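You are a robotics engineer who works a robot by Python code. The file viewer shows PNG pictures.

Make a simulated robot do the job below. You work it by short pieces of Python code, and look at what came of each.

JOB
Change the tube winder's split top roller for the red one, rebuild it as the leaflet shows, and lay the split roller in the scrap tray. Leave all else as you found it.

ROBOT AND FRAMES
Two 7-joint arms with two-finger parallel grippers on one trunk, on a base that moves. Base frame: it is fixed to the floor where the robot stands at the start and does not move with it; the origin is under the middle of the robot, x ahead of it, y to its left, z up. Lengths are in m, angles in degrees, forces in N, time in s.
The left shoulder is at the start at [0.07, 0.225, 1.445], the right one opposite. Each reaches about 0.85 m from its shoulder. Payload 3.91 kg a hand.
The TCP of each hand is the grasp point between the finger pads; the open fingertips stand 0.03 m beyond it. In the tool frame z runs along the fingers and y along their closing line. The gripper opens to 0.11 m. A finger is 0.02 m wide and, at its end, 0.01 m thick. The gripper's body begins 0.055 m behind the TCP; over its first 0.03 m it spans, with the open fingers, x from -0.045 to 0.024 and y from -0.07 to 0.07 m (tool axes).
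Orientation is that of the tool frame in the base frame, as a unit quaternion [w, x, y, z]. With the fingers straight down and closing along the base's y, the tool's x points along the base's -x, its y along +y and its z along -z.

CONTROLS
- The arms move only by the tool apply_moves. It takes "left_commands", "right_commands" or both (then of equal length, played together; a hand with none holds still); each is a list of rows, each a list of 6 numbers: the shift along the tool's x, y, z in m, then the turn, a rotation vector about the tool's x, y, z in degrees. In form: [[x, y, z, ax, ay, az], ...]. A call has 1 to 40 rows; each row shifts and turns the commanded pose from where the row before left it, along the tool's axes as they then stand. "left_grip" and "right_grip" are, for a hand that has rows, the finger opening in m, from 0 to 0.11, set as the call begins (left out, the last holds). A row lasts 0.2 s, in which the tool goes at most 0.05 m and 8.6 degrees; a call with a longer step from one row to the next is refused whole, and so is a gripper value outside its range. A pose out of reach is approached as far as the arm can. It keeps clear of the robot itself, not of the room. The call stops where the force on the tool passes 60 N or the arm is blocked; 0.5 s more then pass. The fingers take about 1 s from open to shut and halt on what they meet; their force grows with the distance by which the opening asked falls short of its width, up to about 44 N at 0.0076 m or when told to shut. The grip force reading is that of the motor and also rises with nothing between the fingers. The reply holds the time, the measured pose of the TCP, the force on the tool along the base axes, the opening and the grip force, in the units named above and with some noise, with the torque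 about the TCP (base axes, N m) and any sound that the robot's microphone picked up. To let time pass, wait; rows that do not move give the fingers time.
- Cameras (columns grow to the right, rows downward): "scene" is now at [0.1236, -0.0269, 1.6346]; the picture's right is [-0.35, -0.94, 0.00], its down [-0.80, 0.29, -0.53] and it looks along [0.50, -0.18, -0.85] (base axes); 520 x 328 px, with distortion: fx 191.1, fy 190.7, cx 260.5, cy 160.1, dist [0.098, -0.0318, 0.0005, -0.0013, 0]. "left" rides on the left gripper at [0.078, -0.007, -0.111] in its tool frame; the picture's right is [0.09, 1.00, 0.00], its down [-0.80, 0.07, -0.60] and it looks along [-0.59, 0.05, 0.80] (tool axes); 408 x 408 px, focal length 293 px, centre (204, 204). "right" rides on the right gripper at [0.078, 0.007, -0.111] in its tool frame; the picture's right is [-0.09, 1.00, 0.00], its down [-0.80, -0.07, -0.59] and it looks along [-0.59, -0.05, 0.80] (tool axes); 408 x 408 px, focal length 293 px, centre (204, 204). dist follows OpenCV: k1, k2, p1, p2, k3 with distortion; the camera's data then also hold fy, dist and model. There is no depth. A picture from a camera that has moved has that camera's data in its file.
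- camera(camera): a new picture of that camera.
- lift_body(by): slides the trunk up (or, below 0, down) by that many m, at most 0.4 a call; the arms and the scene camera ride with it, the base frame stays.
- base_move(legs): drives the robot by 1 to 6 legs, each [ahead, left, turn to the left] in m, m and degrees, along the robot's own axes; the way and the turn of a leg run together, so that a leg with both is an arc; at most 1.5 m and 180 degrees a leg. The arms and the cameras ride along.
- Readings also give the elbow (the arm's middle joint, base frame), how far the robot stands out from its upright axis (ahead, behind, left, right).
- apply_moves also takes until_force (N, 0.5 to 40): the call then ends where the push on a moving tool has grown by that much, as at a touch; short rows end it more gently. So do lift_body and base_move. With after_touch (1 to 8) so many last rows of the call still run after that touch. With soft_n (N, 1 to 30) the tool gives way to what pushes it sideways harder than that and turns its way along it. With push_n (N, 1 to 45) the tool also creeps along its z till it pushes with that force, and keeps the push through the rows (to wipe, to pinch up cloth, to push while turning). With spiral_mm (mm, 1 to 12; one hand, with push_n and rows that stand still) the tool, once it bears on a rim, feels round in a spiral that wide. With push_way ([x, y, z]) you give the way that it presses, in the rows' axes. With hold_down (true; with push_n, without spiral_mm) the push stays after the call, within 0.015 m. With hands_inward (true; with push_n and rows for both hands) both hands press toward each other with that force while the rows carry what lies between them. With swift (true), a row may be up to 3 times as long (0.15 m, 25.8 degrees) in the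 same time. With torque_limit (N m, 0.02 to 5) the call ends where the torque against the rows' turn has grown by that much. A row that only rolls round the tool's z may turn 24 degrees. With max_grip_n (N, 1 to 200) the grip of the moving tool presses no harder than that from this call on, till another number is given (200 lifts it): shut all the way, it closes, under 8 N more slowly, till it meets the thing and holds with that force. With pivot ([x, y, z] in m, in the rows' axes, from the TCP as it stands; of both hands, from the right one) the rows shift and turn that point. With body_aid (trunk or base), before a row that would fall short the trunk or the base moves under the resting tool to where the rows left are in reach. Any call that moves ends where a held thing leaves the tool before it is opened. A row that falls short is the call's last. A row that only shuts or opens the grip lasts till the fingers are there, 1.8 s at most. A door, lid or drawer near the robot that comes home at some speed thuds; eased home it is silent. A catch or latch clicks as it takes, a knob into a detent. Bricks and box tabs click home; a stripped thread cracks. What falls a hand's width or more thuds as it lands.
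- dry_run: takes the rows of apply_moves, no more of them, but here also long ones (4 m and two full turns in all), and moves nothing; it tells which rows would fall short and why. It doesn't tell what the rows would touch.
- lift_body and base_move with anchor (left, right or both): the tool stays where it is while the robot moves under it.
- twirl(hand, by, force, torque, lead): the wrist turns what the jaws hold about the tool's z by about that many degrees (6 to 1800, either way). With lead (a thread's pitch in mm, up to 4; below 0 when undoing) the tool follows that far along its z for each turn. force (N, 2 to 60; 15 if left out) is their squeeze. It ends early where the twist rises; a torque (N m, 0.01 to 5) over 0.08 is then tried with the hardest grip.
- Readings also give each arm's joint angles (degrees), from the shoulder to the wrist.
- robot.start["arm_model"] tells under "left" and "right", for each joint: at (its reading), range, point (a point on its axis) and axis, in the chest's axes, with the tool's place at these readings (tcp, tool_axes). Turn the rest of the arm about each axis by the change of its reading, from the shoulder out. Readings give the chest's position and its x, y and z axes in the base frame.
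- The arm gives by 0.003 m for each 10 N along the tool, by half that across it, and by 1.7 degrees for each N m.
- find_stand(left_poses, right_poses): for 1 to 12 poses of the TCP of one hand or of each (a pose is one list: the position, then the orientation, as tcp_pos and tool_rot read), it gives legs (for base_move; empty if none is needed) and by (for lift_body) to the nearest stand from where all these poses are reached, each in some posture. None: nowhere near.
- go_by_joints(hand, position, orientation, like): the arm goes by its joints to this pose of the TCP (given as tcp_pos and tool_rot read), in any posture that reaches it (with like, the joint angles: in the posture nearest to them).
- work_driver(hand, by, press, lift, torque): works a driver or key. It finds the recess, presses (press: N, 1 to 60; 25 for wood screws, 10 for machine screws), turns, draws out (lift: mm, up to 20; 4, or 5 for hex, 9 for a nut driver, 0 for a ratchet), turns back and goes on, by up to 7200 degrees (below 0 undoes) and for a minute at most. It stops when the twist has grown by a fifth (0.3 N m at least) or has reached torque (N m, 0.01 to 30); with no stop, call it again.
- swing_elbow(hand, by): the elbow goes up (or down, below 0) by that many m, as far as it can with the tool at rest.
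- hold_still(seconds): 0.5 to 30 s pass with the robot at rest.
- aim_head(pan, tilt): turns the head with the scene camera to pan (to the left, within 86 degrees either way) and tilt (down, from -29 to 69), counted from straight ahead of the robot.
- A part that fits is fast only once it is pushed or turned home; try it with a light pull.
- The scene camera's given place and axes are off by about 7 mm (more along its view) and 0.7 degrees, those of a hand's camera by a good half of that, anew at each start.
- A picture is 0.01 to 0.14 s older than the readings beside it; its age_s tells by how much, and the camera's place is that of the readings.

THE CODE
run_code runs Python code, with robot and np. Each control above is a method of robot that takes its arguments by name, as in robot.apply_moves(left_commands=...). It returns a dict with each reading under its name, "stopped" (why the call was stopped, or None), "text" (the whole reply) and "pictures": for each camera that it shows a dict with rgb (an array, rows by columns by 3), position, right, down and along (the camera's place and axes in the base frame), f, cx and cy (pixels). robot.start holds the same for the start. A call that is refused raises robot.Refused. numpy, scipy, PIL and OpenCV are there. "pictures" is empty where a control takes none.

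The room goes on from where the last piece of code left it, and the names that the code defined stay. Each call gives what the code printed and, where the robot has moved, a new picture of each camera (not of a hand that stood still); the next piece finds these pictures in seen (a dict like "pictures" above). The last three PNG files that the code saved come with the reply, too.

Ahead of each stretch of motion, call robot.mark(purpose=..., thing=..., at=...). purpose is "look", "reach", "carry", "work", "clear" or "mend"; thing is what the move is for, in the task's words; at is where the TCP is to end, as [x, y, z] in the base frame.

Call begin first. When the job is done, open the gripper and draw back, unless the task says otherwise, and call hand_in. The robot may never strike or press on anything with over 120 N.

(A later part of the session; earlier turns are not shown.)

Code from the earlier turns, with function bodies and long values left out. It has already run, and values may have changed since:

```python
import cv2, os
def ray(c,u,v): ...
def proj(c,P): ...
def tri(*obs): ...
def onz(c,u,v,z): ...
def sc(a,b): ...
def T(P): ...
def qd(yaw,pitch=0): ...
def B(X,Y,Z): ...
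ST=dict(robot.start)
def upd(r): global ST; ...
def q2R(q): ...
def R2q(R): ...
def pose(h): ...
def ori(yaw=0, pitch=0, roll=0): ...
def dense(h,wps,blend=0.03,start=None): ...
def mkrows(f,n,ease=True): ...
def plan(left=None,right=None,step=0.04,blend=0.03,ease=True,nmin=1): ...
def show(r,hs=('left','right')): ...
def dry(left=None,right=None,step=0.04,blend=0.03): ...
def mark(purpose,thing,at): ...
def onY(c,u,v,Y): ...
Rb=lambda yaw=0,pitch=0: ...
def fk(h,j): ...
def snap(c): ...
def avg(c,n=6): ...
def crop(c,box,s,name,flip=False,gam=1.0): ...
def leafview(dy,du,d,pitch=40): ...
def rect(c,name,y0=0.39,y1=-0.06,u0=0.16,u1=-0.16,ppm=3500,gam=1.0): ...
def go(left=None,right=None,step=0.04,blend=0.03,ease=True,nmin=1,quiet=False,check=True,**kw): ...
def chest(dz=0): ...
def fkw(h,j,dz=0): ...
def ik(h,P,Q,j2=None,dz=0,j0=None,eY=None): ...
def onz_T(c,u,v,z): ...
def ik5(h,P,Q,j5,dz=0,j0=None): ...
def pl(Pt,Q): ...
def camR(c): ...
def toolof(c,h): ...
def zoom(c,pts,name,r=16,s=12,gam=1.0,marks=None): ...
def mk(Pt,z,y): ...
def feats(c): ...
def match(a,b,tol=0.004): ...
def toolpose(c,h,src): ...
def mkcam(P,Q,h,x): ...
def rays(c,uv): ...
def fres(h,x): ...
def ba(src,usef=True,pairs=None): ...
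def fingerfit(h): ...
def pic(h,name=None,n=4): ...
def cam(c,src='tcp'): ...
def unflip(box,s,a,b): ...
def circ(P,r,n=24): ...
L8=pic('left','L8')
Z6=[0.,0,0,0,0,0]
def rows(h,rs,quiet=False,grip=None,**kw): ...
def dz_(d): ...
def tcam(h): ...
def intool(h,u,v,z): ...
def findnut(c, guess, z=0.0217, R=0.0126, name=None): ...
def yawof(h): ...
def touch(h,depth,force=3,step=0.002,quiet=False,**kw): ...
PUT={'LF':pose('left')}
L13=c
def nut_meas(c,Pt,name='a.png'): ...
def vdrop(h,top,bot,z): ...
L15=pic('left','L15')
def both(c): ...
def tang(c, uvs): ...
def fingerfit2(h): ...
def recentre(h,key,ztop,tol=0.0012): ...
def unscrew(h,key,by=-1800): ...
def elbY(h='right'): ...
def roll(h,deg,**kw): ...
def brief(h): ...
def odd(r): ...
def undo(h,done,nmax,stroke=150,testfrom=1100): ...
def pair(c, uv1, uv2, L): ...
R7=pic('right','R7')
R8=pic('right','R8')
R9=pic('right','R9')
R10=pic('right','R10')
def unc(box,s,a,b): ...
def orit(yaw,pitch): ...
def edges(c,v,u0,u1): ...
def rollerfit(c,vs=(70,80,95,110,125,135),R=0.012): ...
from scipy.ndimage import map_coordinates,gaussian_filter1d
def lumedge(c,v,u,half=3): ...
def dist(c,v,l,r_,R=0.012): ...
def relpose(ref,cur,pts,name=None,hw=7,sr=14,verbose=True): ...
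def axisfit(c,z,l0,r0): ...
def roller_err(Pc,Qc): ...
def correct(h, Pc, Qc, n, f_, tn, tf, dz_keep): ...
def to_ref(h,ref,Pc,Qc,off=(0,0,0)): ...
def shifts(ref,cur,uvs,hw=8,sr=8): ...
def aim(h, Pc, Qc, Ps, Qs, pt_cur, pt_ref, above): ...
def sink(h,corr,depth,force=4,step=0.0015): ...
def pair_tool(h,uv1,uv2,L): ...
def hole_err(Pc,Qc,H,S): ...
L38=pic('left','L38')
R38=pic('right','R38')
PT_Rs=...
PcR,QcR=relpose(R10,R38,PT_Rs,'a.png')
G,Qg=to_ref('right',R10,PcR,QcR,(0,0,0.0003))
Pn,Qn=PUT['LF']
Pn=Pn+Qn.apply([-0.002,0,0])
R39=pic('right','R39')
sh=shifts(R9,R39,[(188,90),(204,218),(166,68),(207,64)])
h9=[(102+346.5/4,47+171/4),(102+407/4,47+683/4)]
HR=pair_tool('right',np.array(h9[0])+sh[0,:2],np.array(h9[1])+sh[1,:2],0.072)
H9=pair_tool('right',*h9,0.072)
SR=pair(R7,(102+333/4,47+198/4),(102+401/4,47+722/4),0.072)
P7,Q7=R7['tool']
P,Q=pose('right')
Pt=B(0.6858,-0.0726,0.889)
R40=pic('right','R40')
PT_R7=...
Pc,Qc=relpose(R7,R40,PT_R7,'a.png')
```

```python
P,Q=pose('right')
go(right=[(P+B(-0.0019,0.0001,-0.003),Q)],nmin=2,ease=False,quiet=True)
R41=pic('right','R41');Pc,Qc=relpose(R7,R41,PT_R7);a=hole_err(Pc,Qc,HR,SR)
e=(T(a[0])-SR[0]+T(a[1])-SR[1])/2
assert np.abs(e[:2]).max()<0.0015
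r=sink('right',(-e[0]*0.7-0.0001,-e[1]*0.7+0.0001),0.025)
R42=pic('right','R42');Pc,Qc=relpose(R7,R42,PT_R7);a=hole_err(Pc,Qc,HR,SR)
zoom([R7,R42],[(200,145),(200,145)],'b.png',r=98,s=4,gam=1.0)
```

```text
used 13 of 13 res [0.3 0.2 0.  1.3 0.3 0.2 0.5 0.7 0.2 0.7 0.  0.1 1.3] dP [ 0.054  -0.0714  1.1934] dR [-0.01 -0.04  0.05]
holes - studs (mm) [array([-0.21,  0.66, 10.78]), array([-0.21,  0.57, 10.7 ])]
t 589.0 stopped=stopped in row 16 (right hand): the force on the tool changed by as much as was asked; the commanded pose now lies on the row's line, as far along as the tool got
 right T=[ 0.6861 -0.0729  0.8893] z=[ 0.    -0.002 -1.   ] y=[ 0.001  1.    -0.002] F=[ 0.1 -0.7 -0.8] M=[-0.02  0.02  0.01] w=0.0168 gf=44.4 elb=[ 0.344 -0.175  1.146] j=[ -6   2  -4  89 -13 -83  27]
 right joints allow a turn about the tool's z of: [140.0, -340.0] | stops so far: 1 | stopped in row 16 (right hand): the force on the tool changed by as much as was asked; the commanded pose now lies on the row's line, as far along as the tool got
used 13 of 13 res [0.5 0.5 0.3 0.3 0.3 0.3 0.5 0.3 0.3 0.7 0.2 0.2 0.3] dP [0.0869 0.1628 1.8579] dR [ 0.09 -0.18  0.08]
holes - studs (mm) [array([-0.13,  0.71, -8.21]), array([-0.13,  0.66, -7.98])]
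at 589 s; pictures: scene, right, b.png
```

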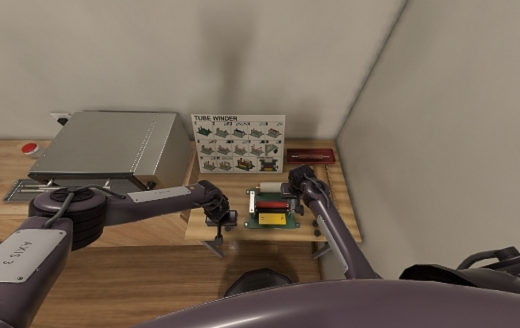

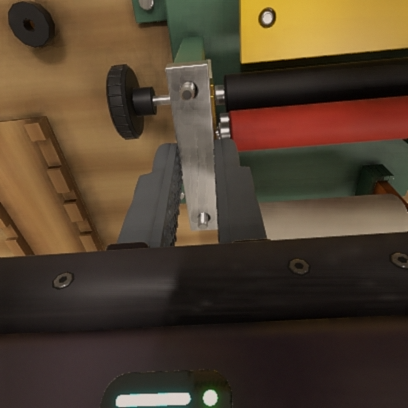

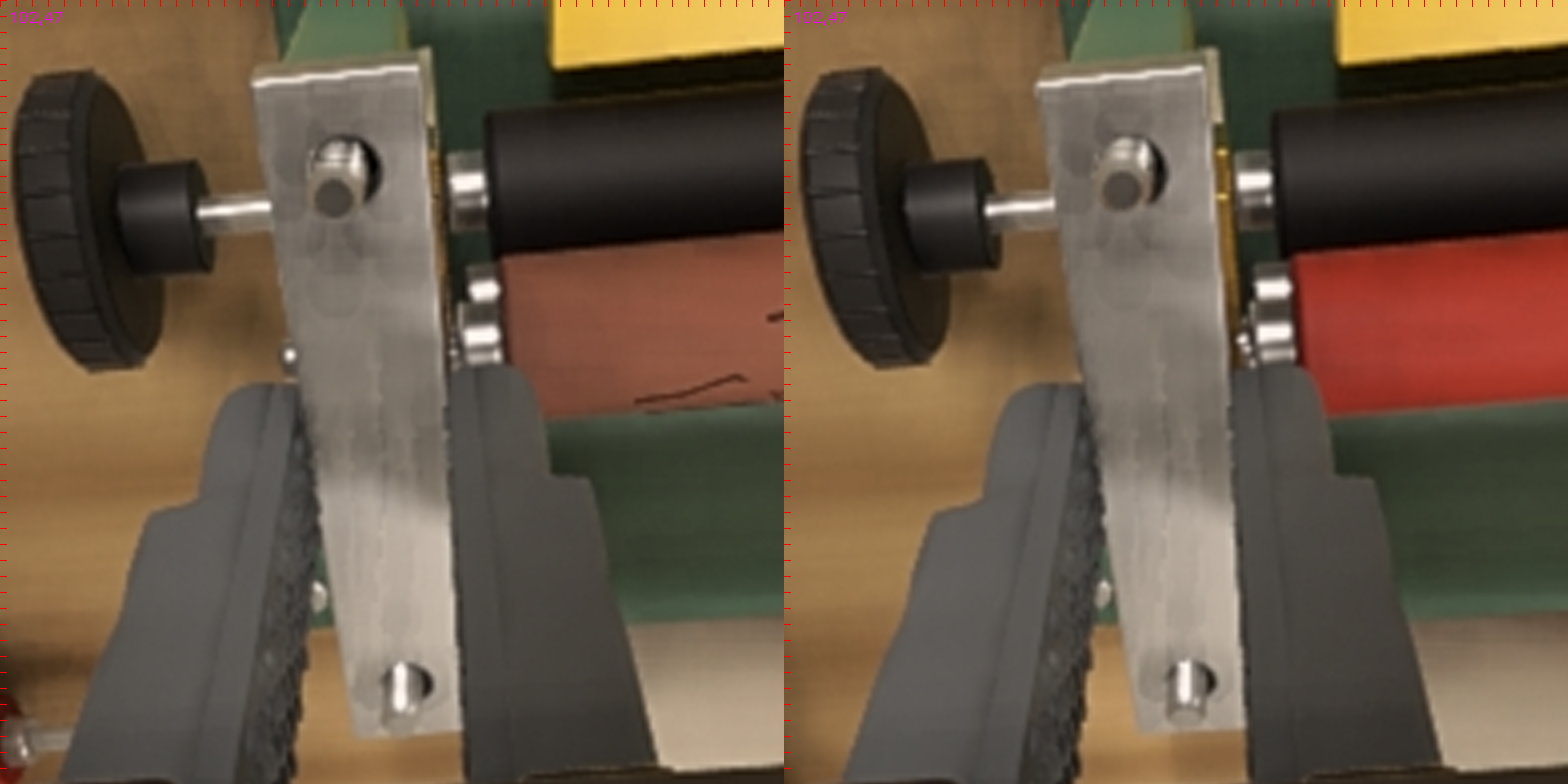

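```python
mark('clear','right strap',pose('right')[0]+[0,0,0.04])
rows('right',[Z6],grip=0.033,quiet=True)
R43=pic('right','R43')
P,Q=pose('right');Pn,Qn=PUT['RF'];Pn=Pn+Qn.apply([-0.001,0,0])
mark('reach','right front thumb nut',Pn)
r=go(right=[(P+[0,0,0.034],ori(0)),(B(0.61,-0.155,0.915),ori(10)),(Pn+[0,0,0.075],ori(15)),(Pn+[0,0,0.028],ori(15))],right_grip=0.038,blend=0.02)
def nutfit(c,guess,z,name='a.png',R=0.01285):
    # 12-gon outline of the top face fitted to picture edges (sides and far edge), hole as a check
    h=c['h'];tc=tcam(h);g=c['rgb'].astype(np.float32);C0=intool(h,*guess,z)
    gx=sum(cv2.Sobel(g[...,k],cv2.CV_32F,1,0,ksize=3)**2+cv2.Sobel(g[...,k],cv2.CV_32F,0,1,ksize=3)**2 for k in range(3))**0.25
    def poly(cx,cy,ph,z_,n=5):
        a=ph+np.arange(13)*np.pi/6;v=np.c_[np.cos(a),np.sin(a)]*R;t=np.linspace(0,1,n,endpoint=False)[:,None]
        q=np.vstack([v[i]*(1-t)+v[i+1]*t for i in range(12)]);return np.c_[q+[cx,cy],np.full(len(q),z_)],q
    hole=np.c_[np.cos(np.arange(24)*np.pi/12),np.sin(np.arange(24)*np.pi/12)]*0.0036
    def score(x):
        top,q=poly(x[0],x[1],x[2],z);bot=top[q[:,0]>0.004]+[0,0,0.010];ho=np.c_[hole+x[:2],np.full(24,z)]
        uv=proj(tc,np.vstack([top,bot,ho]));return -map_coordinates(gx,[uv[:,1],uv[:,0]],order=1).mean()
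    from scipy.optimize import minimize
    best=min((minimize(score,[C0[0]+dx,C0[1]+dy,ph],method='Nelder-Mead',options=dict(initial_simplex=np.array([C0[0]+dx,C0[1]+dy,ph])+np.vstack([np.zeros(3),np.diag([0.0006,0.0006,0.1])]),xatol=1e-5,fatol=1e-4)) for ph in (0,0.26) for dx in (-0.0015,0,0.0015) for dy in (-0.0012,0,0.0012)),key=lambda s:s.fun)
    x=best.x;top,q=poly(*x,z,n=2)
    if name: zoom(c,[proj(tc,np.r_[x[:2],z])[0]],name,r=36,s=10,gam=0.7,marks=proj(tc,np.vstack([top,top[q[:,0]>0.004]+[0,0,0.010],np.c_[hole+x[:2],np.full(24,z)][::3]])))
    return np.r_[x[:2],z],np.degrees(x[2])%30
L39=pic('left','L39');z=L39['tool'][0][2]-0.7712
print(nutfit(L39,(202,149),z))
R44=pic('right','R44');z=R44['tool'][0][2]-0.7712
print(nutfit(R44,proj(tcam('right'),np.array([0,0,z]))[0],z,'b.png'))
```

```text
t 592.2 stopped=None
 right T=[ 0.5848 -0.1769  0.8235] z=[ 0.  0. -1.] y=[-0.258  0.966  0.   ] F=[0.6 0.9 0.3] M=[-0.01  0.03 -0.02] w=0.0378 gf=0.0 elb=[ 0.262 -0.213  1.161] j=[-23   5   8  91 -21 -67  10]
 right joints allow a turn about the tool's z of: [70.0, -270.0] | stops so far: 1
(array([ 0.0007, -0.0016,  0.0508]), np.float64(4.147827777538735))
(array([-0.0016, -0.0012,  0.0523]), np.float64(11.115659228102476))
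at 592 s; pictures: scene, right, a.png, b.png
```

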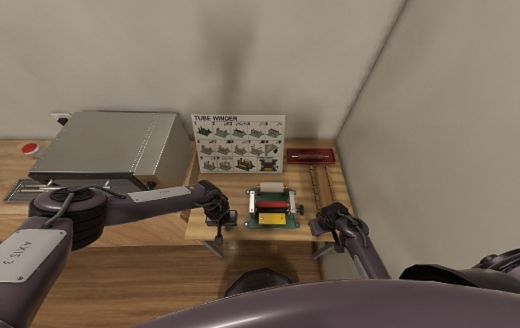

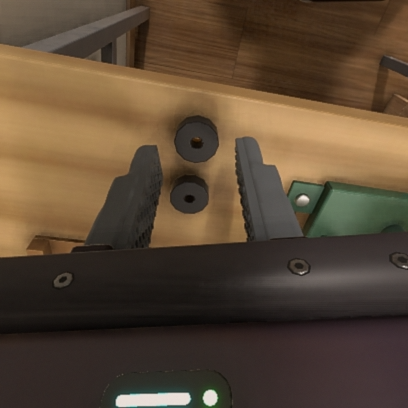

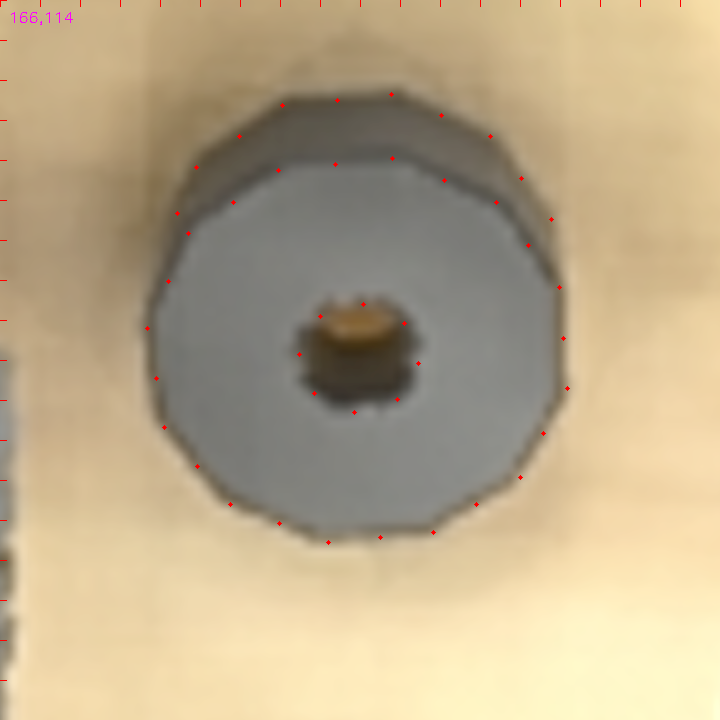

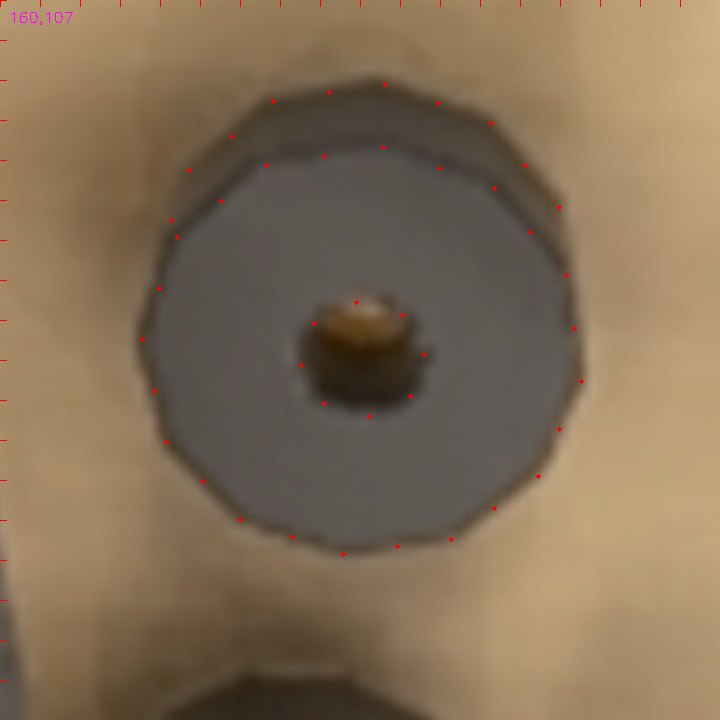

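```python
def grab_nut(h,c,C,ph,zt=0.7932):
    P,Q=c['tool'];th=(ph-15+15)%30-15
    G=P+Q.apply([C[0],C[1],C[2]]);G[2]=zt;yw=yawof(h)-th
    go(**{h:[(G,ori(yw))]},step=0.012,quiet=True)
    r=rows(h,[Z6,Z6],grip=0.0,max_grip_n=200,quiet=True);print(brief(h))
    assert 0.021<ST[h+'_grip_width']<0.027
    c2=pic(h);z=c2['tool'][0][2]-0.7715;N,ph=nutfit(c2,proj(tcam(h),np.array([0,0,z]))[0],z,'b.png');print('nut in hand',N,ph);return N,yw
S38=pair(L38,(188+(1140-768)/16,78+492/16),(177+(1125-768)/16,200+(1262-768)/16),0.072);print(S38)
PT_L38=[(137,33,0.812),(163,75,0.814),(177,85,0.802),(254,13,0.767),(265,33,0.765),(199,49,0.79),(220,52,0.79),(35,172,0.785),(25,190,0.80),(183,103,0.802),(230,33,0.773),(211,107,0.871),(200,227,0.868),(188,233,0.864),(214,233,0.864),(193,79,0.864),(233,83,0.864),(225,199,0.767),(176,237,0.835)]
mark('reach','left front thumb nut',PUT['LF'][0])
C,ph=nutfit(L39,(202,149),L39['tool'][0][2]-0.7712,None)
NL,yw=grab_nut('left',L39,C,ph)
P,Q=pose('left');Pt=B(0.651,0.096,0.914)
mark('carry','left front thumb nut',Pt-[0,0,0.012])
r=go(left=[(P+[0,0,0.06],ori(yw)),(B(0.63,0.16,0.925),ori(13)),(Pt+[0,0,0.011],ori(15)),(Pt,ori(15))],step=0.035,blend=0.02)
L40=pic('left','L40');Pc,Qc=relpose(L38,L40,PT_L38,'a.png')
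def nut_err(Pc,Qc,N,S):
    e=T(Pc+Qc.apply(N+[0,0,0.0105]))-S;print('nut bottom - stud top (mm)',(e*1000).round(2),'tilt',np.degrees(T(Qc.apply([0,0,1]))[:2]).round(2));return e
e=nut_err(Pc,Qc,NL,S38[0])
```

```text
(array([0.6508, 0.0961, 0.8715]), array([0.7228, 0.0957, 0.8715]))
T=[0.6057 0.2029 0.7927] yaw 11 F=[ 0.5 -0.   0.1] Mz=-0.02 w=0.0231 elbY=0.380 j5=-44
nut in hand [0.0004 0.0002 0.0212] 23.52235284061546
t 597.7 stopped=None
 left T=[0.6505 0.0969 0.9153] z=[-0.002 -0.002 -1.   ] y=[-0.253  0.968 -0.002] F=[ 0.8  0.3 -0.3] M=[ 0.03 -0.05 -0.01] w=0.0229 gf=44.0 elb=[0.525 0.332 1.294] j=[  61    5 -102   68  -65  -21  156]
 left joints allow a turn about the tool's z of: [360.0, -150.0] | stops so far: 1
used 11 of 19 res [0.5 1.8 0.6 0.3 0.5 1.2 0.8 0.2 0.7 0.4 0.2] dP [-0.5459 -0.4709  0.311 ] dR [ 0.43 -0.28  0.13]
nut bottom - stud top (mm) [-1.13  0.63 12.41] tilt [0.2 0.3]
at 598 s; pictures: scene, left, b.png, a.png
```

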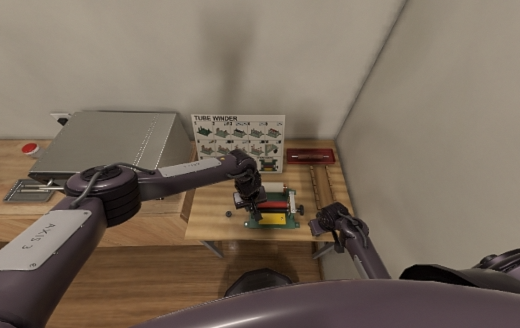

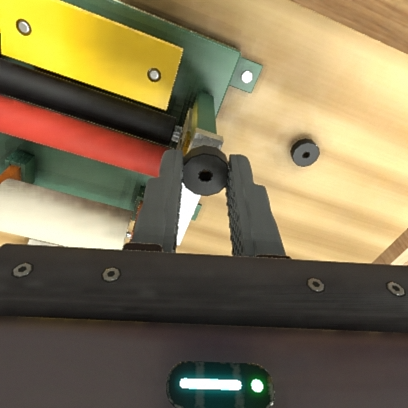

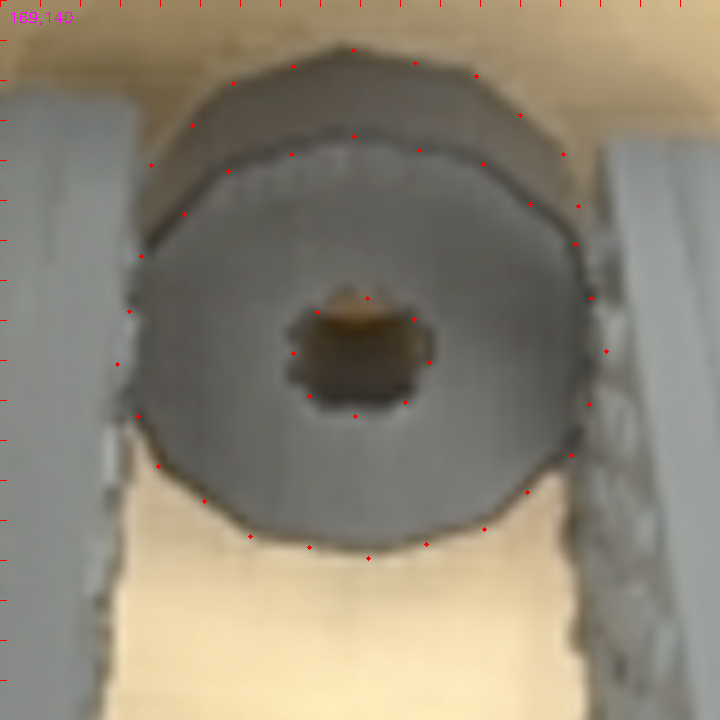

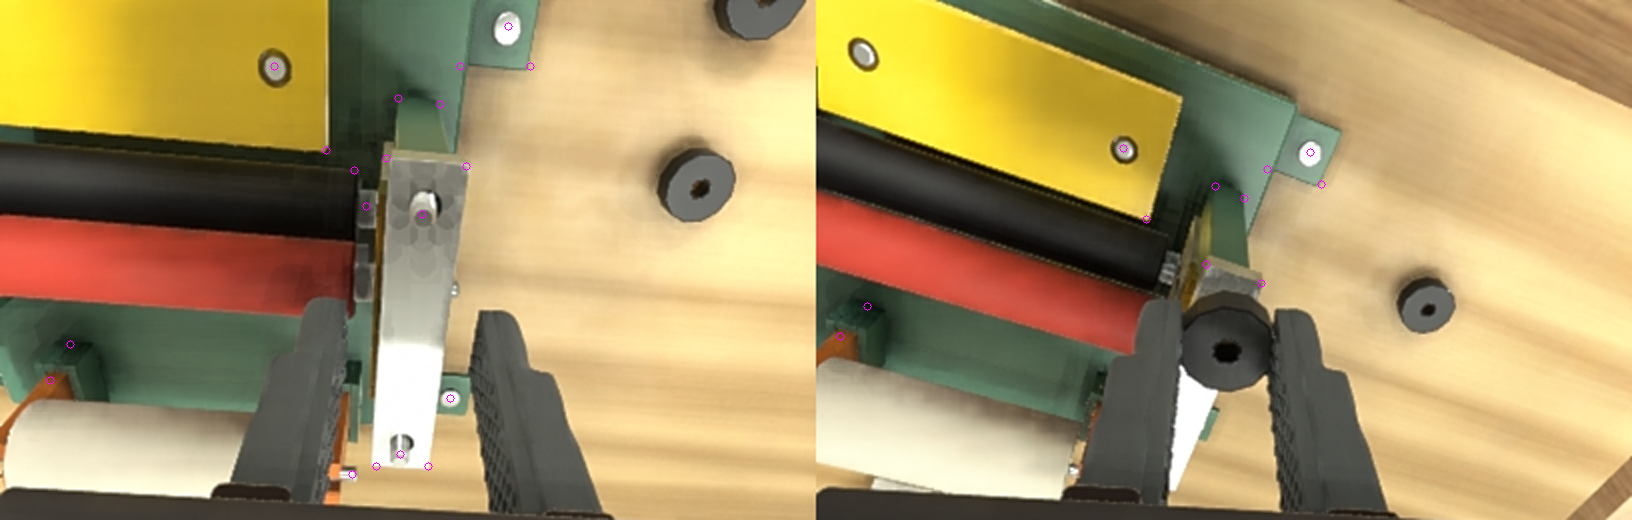

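```python
NL=NL+[0.0003,0,0]
def put_on(h,ref,PTS,N,S,Pc,Qc,pre=0.004):
    e=nut_err(Pc,Qc,N,S);P,Q=pose(h)
    go(**{h:[(P+B(-e[0],-e[1],pre-e[2]),Q)]},step=0.004,ease=False,quiet=True)
    c=pic(h);Pc,Qc=relpose(ref,c,PTS);e=nut_err(Pc,Qc,N,S)
    assert np.abs(e[:2]).max()<0.002
    r=sink(h,(-0.7*e[0],-0.7*e[1]),0.016,force=4,step=0.001)
    c=pic(h);Pc,Qc=relpose(ref,c,PTS);e=nut_err(Pc,Qc,N,S);return c,e
L41,e=put_on('left',L38,PT_L38,NL,S38[0],Pc,Qc)
zoom([L8,L41],[(205,165),(205,165)],'a.png',r=48,s=8,gam=0.7)
```

```text
nut bottom - stud top (mm) [-1.42  0.56 12.41] tilt [0.2 0.3]
used 10 of 19 res [0.5 1.4 0.5 0.3 0.5 1.5 0.2 0.3 1.  0.8] dP [-0.6515  2.6278  1.5078] dR [ 0.13 -0.48  0.14]
nut bottom - stud top (mm) [0.29 0.31 3.9 ] tilt [0.36 0.11]
t 600.7 stopped=stopped in row 8 (left hand): the force on the tool changed by as much as was asked; the commanded pose now lies on the row's line, as far along as the tool got
 left T=[0.6524 0.095  0.9009] z=[ 0.  0. -1.] y=[-0.253  0.968  0.   ] F=[-0.6  1.8 -0.2] M=[0.07 0.03 0.02] w=0.0229 gf=43.9 elb=[0.524 0.325 1.291] j=[  60    4 -103   65  -63  -21  154]
 left joints allow a turn about the tool's z of: [360.0, -150.0] | stops so far: 1 | stopped in row 8 (left hand): the force on the tool changed by as much as was asked; the commanded pose now lies on the row's line, as far along as the tool got
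used 8 of 19 res [0.7 1.4 0.4 0.2 1.3 1.6 0.1 1.1] dP [-1.4451  2.1795  1.8258] dR [-0.08 -0.53  0.3 ]
nut bottom - stud top (mm) [-0.26  1.11 -0.48] tilt [ 0.53 -0.08]
at 601 s; pictures: scene, left, a.png
```

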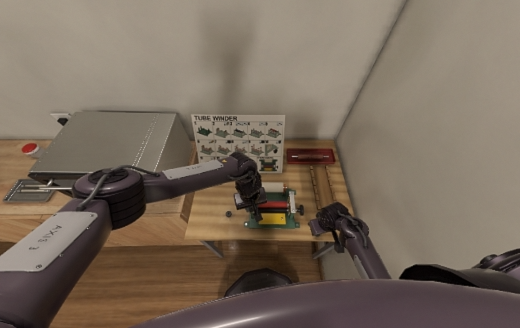

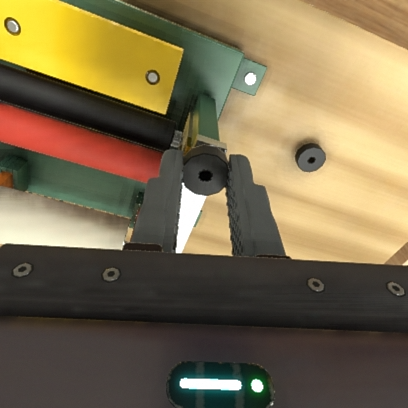

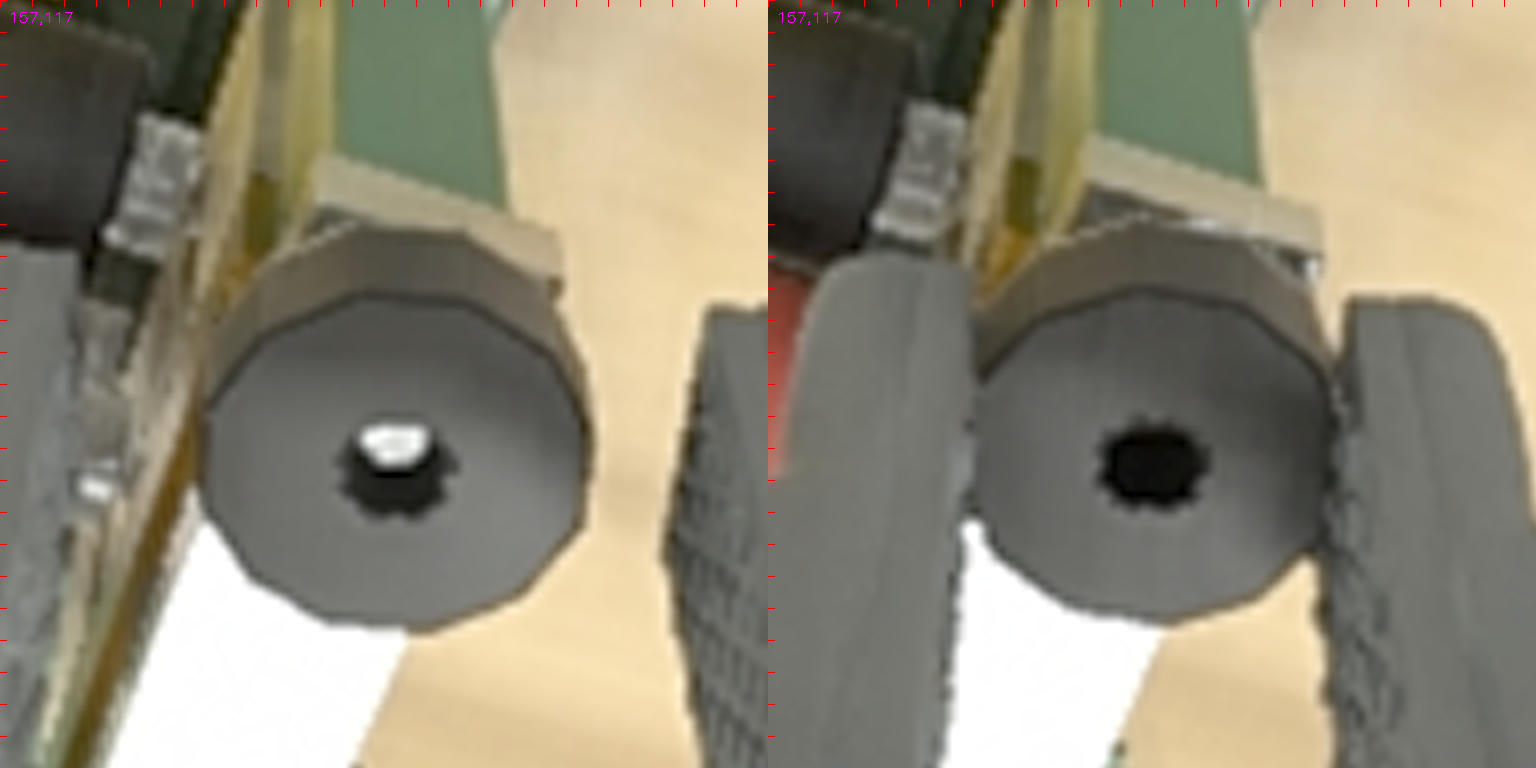

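```python
mark('work','left front thumb nut',pose('left')[0]-[0,0,0.004])
r=rows('left',[[0,0,0,0,0,15]]*10,push_n=4,torque_limit=0.3,max_grip_n=25)
print(brief('left'))
z0=pose('left')[0][2]
r=rows('left',[dz_(-0.001)]*4,until_force=7)
print('pull',pose('left')[0][2]-z0)
c=pic('left');crop(c,(140,120,270,230),7,'a.png',flip=True,gam=0.7)
```

```text
t 603.2 stopped=None
 left T=[0.6489 0.0957 0.9005] z=[-0.007  0.001 -1.   ] y=[ 0.703 -0.711 -0.006] F=[-4.2  0.1  4.8] M=[0.03 0.12 0.04] w=0.0231 gf=27.5 elb=[0.562 0.278 1.367] j=[  78   -8 -136   70  -45    2   28]
 left joints allow a turn about the tool's z of: [210.0, -300.0] | stops so far: 1
T=[0.6489 0.0957 0.9005] yaw -135 F=[-4.2  0.1  4.8] Mz=0.04 w=0.0231 elbY=0.278 j5=-45
t 604.7 stopped=stopped in row 4 (left hand): the force on the tool changed by as much as was asked; the commanded pose now lies on the row's line, as far along as the tool got
 left T=[0.6489 0.0957 0.9006] z=[-0.004 -0.    -1.   ] y=[ 0.702 -0.712 -0.003] F=[-2.1  0.7 -1.5] M=[-0.    0.18 -0.05] w=0.0233 gf=27.6 elb=[0.56  0.288 1.359] j=[  76   -5 -131   70  -48   -1   24]
 left joints allow a turn about the tool's z of: [210.0, -300.0] | stops so far: 1 | stopped in row 4 (left hand): the force on the tool changed by as much as was asked; the commanded pose now lies on the row's line, as far along as the tool got
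pull 9.999999999998899e-05
at 605 s; pictures: scene, left, a.png
```

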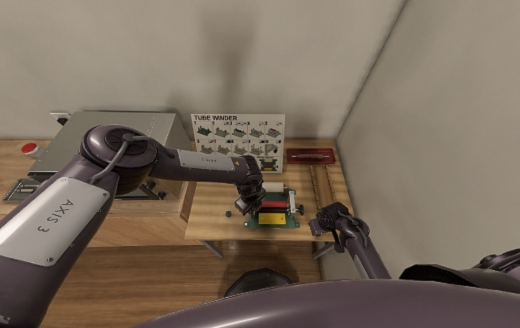

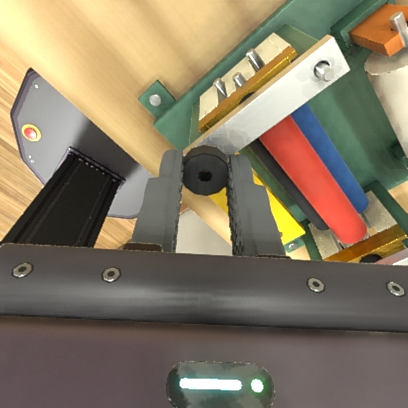

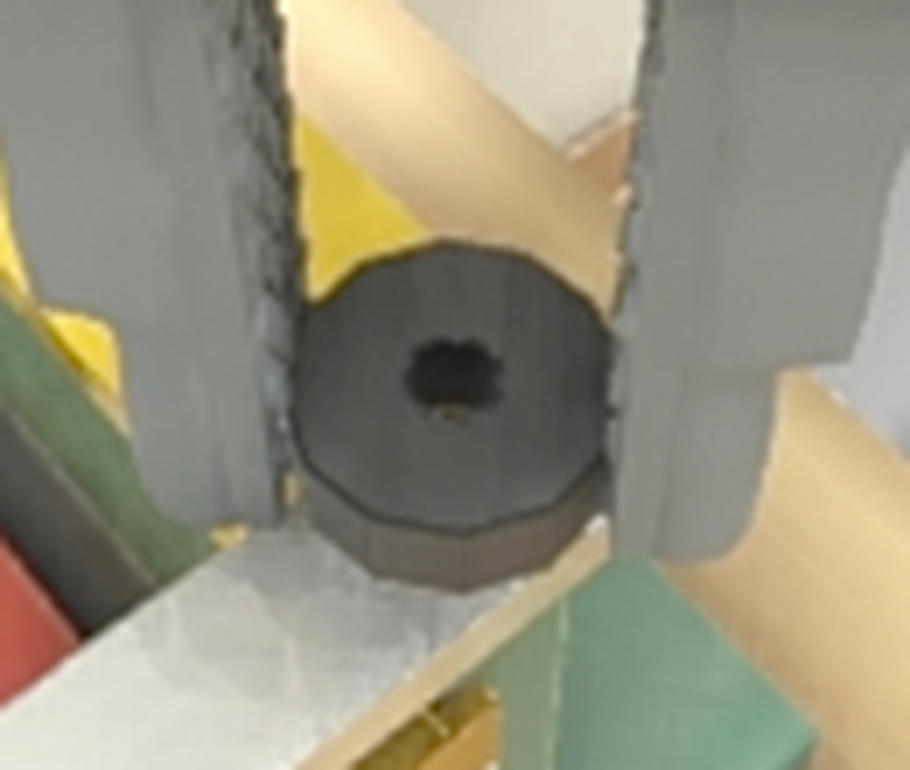

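```python
def screw(h,done,nmax,stroke=150,slowfrom=1150,lim=0.15,zmin=0.8968):
    for k in range(nmax):
        rows(h,[Z6],quiet=True,grip=0.036)
        rows(h,[dz_(0.001*stroke/360 if pose(h)[0][2]>zmin else 0)]+[[0,0,0,0,0,-stroke/7]]*7,quiet=True)
        rows(h,[Z6],quiet=True,grip=0.0,max_grip_n=15)
        y0=yawof(h);n=7 if done+stroke<=slowfrom else 20
        r=rows(h,[[0,0,0,0,0,stroke/n]]*n,quiet=True,torque_limit=lim)
        done+=(y0-yawof(h))%360
        print(round(done),brief(h),r['stopped'] and r['stopped'][:70])
        if odd(r) or elbY()<-0.25: print(r['text']);return done,'trouble'
        if r['stopped']: return done,'stop'
    return done,'on'
done,state=screw('left',150,4);print(done,state)
c=pic('left');crop(c,(140,120,270,230),7,'a.png',flip=True,gam=0.7)
```

```text
300 T=[0.6495 0.0958 0.8995] yaw -136 F=[-3.  -2.7  0. ] Mz=0.00 w=0.0246 elbY=0.304 j5=-52 None
451 T=[0.6493 0.0968 0.8996] yaw -136 F=[-2.2  0.2 -0.6] Mz=-0.01 w=0.0252 elbY=0.300 j5=-53 None
602 T=[0.6494 0.0941 0.8993] yaw -135 F=[-2.3 -0.   0.3] Mz=0.03 w=0.0238 elbY=0.303 j5=-53 None
752 T=[0.6494 0.095  0.8999] yaw -135 F=[-2.4  0.5 -0.3] Mz=0.04 w=0.0251 elbY=0.302 j5=-53 None
751.8550571237729 on
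at 632 s; pictures: scene, a.png
```

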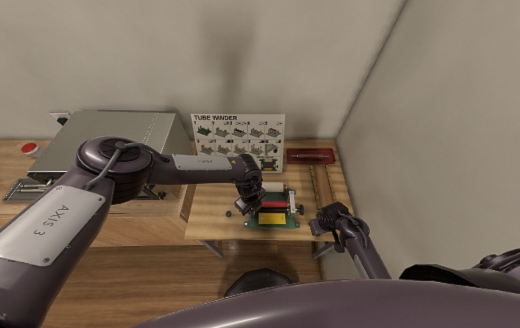

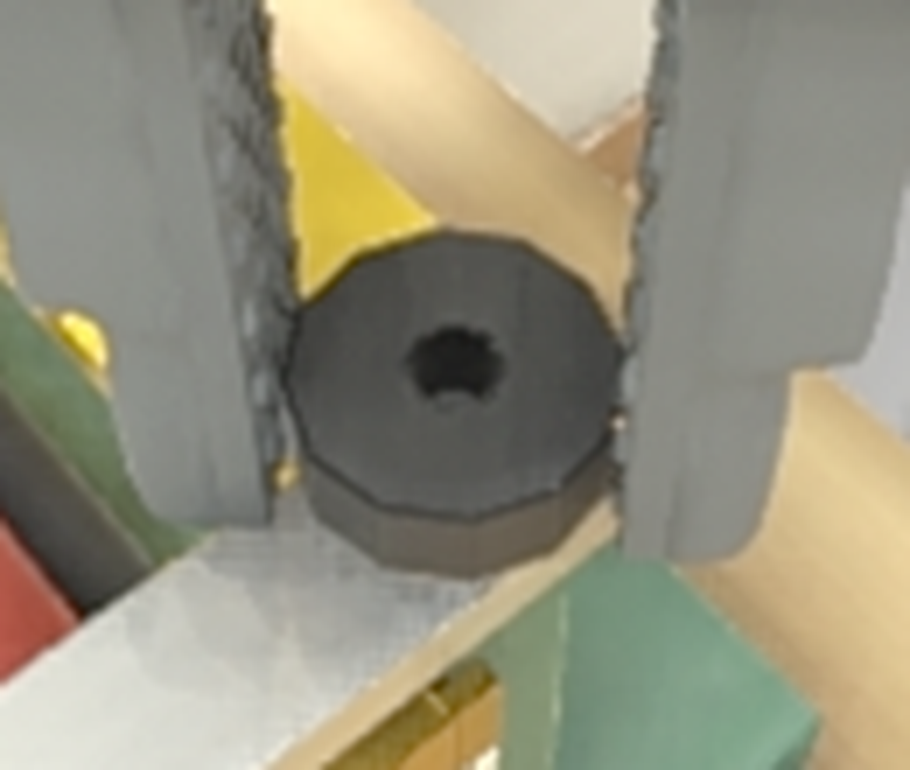

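```python
done,state=screw('left',done,7);print(done,state)
c=pic('left');crop(c,(140,120,270,230),7,'a.png',flip=True,gam=0.7)
```

```text
902 T=[0.6507 0.0966 0.8982] yaw -135 F=[-1.8 -0.7 -0.3] Mz=0.01 w=0.0252 elbY=0.304 j5=-53 None
1053 T=[0.6502 0.0955 0.8978] yaw -135 F=[-2.1  0.8  0.6] Mz=0.02 w=0.0235 elbY=0.302 j5=-52 None
1203 T=[0.6505 0.0965 0.8969] yaw -135 F=[-1.7 -1.   0. ] Mz=0.02 w=0.0235 elbY=0.305 j5=-53 None
1353 T=[0.6493 0.0957 0.8964] yaw -135 F=[-2.7 -2.7  0.7] Mz=0.02 w=0.0243 elbY=0.305 j5=-53 None
1501 T=[0.6519 0.0965 0.8969] yaw -133 F=[-1.3 -0.  -1.1] Mz=-0.04 w=0.0234 elbY=0.301 j5=-54 stopped in row 20 (left hand): the torque grew by the amount asked; th
1500.7211818945138 stop
at 672 s; pictures: scene, a.png
```

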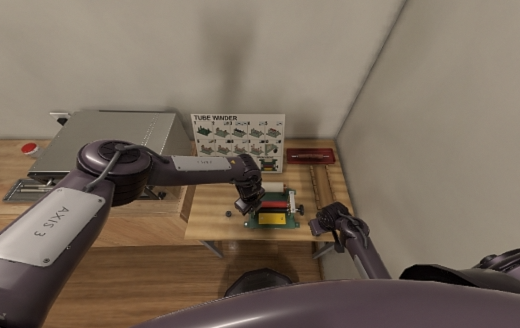

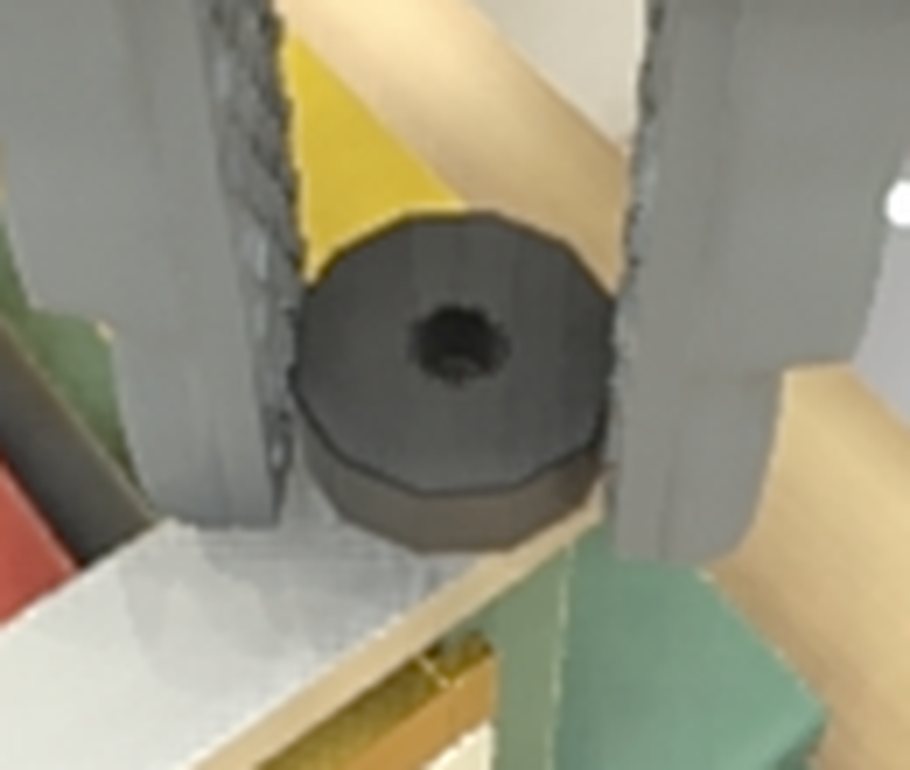

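```python
def snug(h,target=0.22,maxdeg=30):
    rows(h,[Z6],quiet=True,grip=0.0,max_grip_n=30);m0=ST[h+'_moment'][2];y0=yawof(h);out=[]
    for k in range(int(maxdeg/2)):
        rows(h,[[0,0,0,0,0,2]],quiet=True);m=ST[h+'_moment'][2];out.append(m)
        if m>=target: break
    print('snug: start',m0,'torques',out,'turned %.1f'%((y0-yawof(h)+180)%360-180),brief(h));return out[-1]>=target
print(snug('left'))
c=pic('left');crop(c,(140,120,270,230),7,'a.png',flip=True,gam=0.7)
```

```text
snug: start 0.12 torques [0.14, 0.18, 0.22] turned 5.3 T=[0.6519 0.0964 0.8969] yaw -138 F=[-2.  -0.1  0. ] Mz=0.22 w=0.0230 elbY=0.301 j5=-53
True
at 674 s; pictures: scene, left, a.png
```

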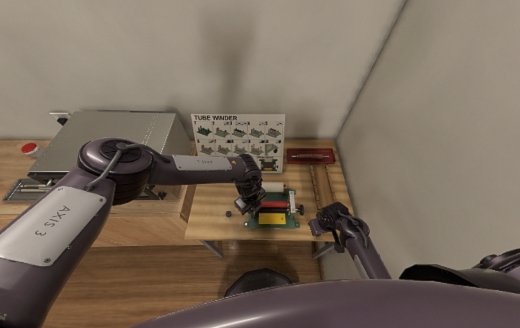

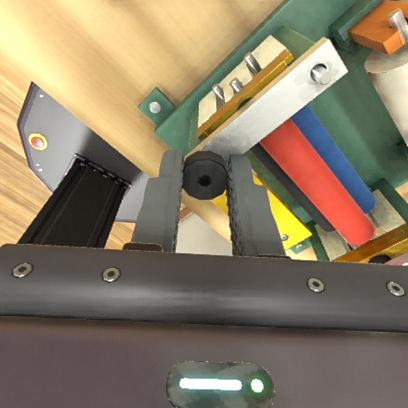

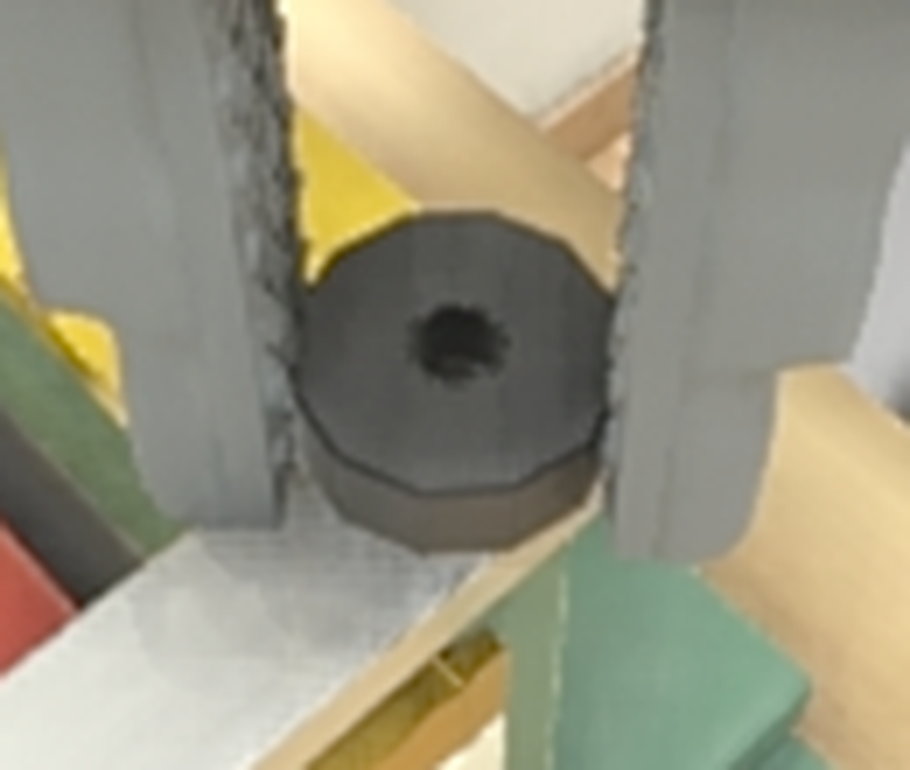

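```python
mark('clear','left front thumb nut',pose('left')[0]+[0,0,0.03])
rows('left',[Z6],grip=0.039,quiet=True)
P,Q=pose('left');y0=yawof('left');Pn,Qn=PUT['LB'];Pn=Pn+Qn.apply([-0.001,0,0])
mark('reach','left back thumb nut',Pn)
r=go(left=[(P+[0,0,0.028],ori(y0+12)),(B(0.66,0.19,0.92),ori(-45)),(Pn+[0,0,0.075],ori(0)),(Pn+[0,0,0.028],ori(10))],blend=0.02,step=0.042)
L42=pic('left','L42');z=L42['tool'][0][2]-0.7715
C,ph=nutfit(L42,proj(tcam('left'),np.array([0,0,z]))[0],z);print(C,ph)
```

```text
t 680.4 stopped=None
 left T=[0.6653 0.2047 0.8205] z=[ 0.006  0.001 -1.   ] y=[-0.172  0.985  0.   ] F=[ 0.5 -0.8 -0.2] M=[ 0.01 -0.04 -0.02] w=0.0393 gf=0.0 elb=[0.479 0.366 1.244] j=[ 48  13 -94  52 -53 -23 122]
 left joints allow a turn about the tool's z of: [330.0, -170.0] | stops so far: 1
[0.0001 0.0003 0.049 ] 15.044746062838826
at 680 s; pictures: scene, left, a.png
```

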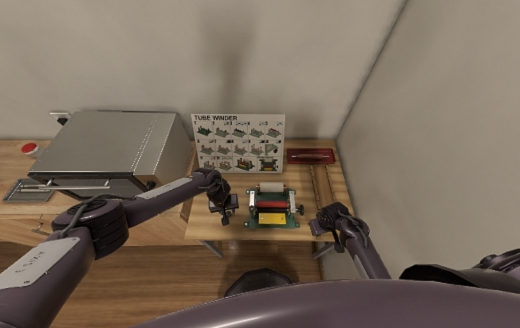

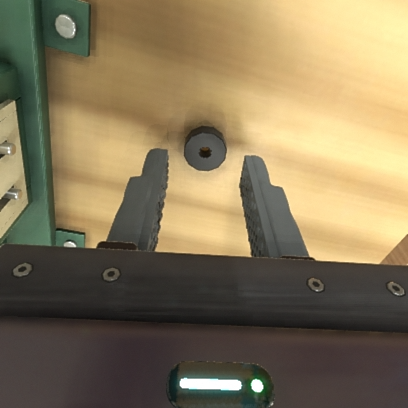

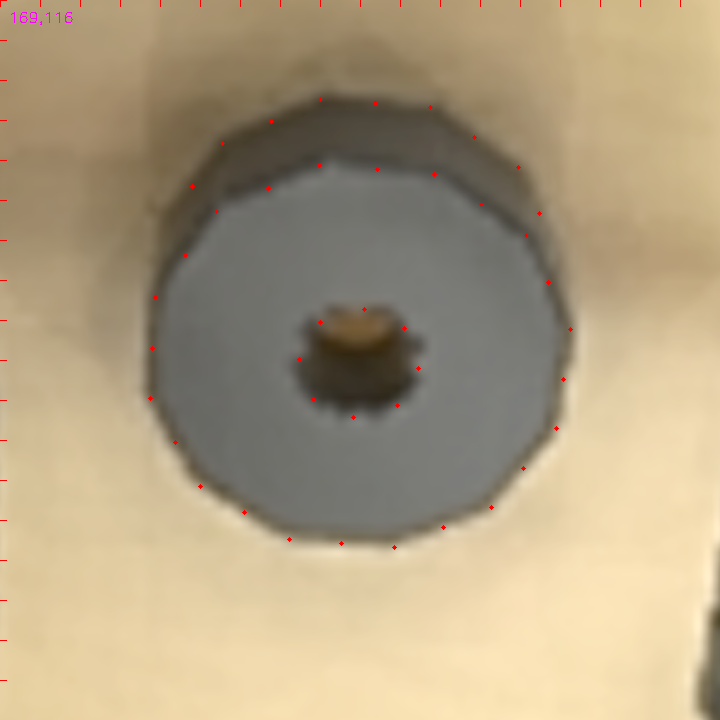

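```python
def grab_nut(h,c,C,ph,zt=0.7932):
    P,Q=c['tool'];th=(ph-15+15)%30-15
    G=P+Q.apply([C[0],C[1],C[2]]);G[2]=zt;yw=yawof(h)+th
    go(**{h:[(G,ori(yw))]},step=0.012,quiet=True)
    r=rows(h,[Z6,Z6],grip=0.0,max_grip_n=200,quiet=True);print(brief(h))
    assert 0.021<ST[h+'_grip_width']<0.027
    c2=pic(h);z=c2['tool'][0][2]-0.7715;N,ph=nutfit(c2,proj(tcam(h),np.array([0,0,z]))[0],z,'b.png');print('nut in hand',N,ph);return N,yw
NL,yw=grab_nut('left',L42,C+[0.0002,0,0],ph)
P13,Q13=L13['tool'];C13,_=nutfit(L13,(206,156),P13[2]-0.8752,None);SLB=T(P13+Q13.apply(C13))-[0,0,0.003];print(SLB)
P,Q=pose('left');Pt=B(0.7235,0.096,0.915)
mark('carry','left back thumb nut',Pt-[0,0,0.014])
r=go(left=[(P+[0,0,0.06],ori(yw)),(B(0.70,0.16,0.926),ori(13)),(Pt+[0,0,0.011],ori(15)),(Pt,ori(15))],step=0.035,blend=0.02)
PT_L13=[(165,124,0.785),(157,133,0.785),(173,128,0.785),(38,85,0.785),(20,92,0.80),(187,89,0.802),(197,117,0.836),(30,192,0.762),(55,213,0.768),(80,222,0.773),(46,226,0.772),(100,213,0.768),(223,9,0.836),(212,33,0.802)]
L43=pic('left','L43');Pc,Qc=relpose(L13,L43,PT_L13,'a.png')
e=nut_err(Pc,Qc,NL,SLB)
```

```text
T=[0.6664 0.2041 0.7951] yaw 10 F=[-0.  -0.5  0.7] Mz=-0.02 w=0.0238 elbY=0.342 j5=-50
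nut in hand [-0.001   0.0003  0.0236] 23.16201787763567
[0.724  0.0972 0.8722]
t 685.7 stopped=None
 left T=[0.7224 0.0991 0.9139] z=[ 0.    -0.002 -1.   ] y=[-0.254  0.967 -0.002] F=[ 0.3 -0.3  0.2] M=[-0.03  0.02  0.04] w=0.0238 gf=44.2 elb=[0.521 0.286 1.276] j=[ 56  -4 -86  43 -67 -27 134]
 left joints allow a turn about the tool's z of: [350.0, -100.0] | stops so far: 1
used 14 of 14 res [1.5 0.3 0.5 0.1 0.5 0.8 1.  0.1 0.  0.  0.2 1.  0.6 0.6] dP [ 0.5306 -0.2305 -0.9478] dR [ 0.09 -0.01  0.14]
nut bottom - stud top (mm) [-0.15  2.23  6.65] tilt [ 0.03 -0.02]
at 686 s; pictures: scene, left, b.png, a.png
```

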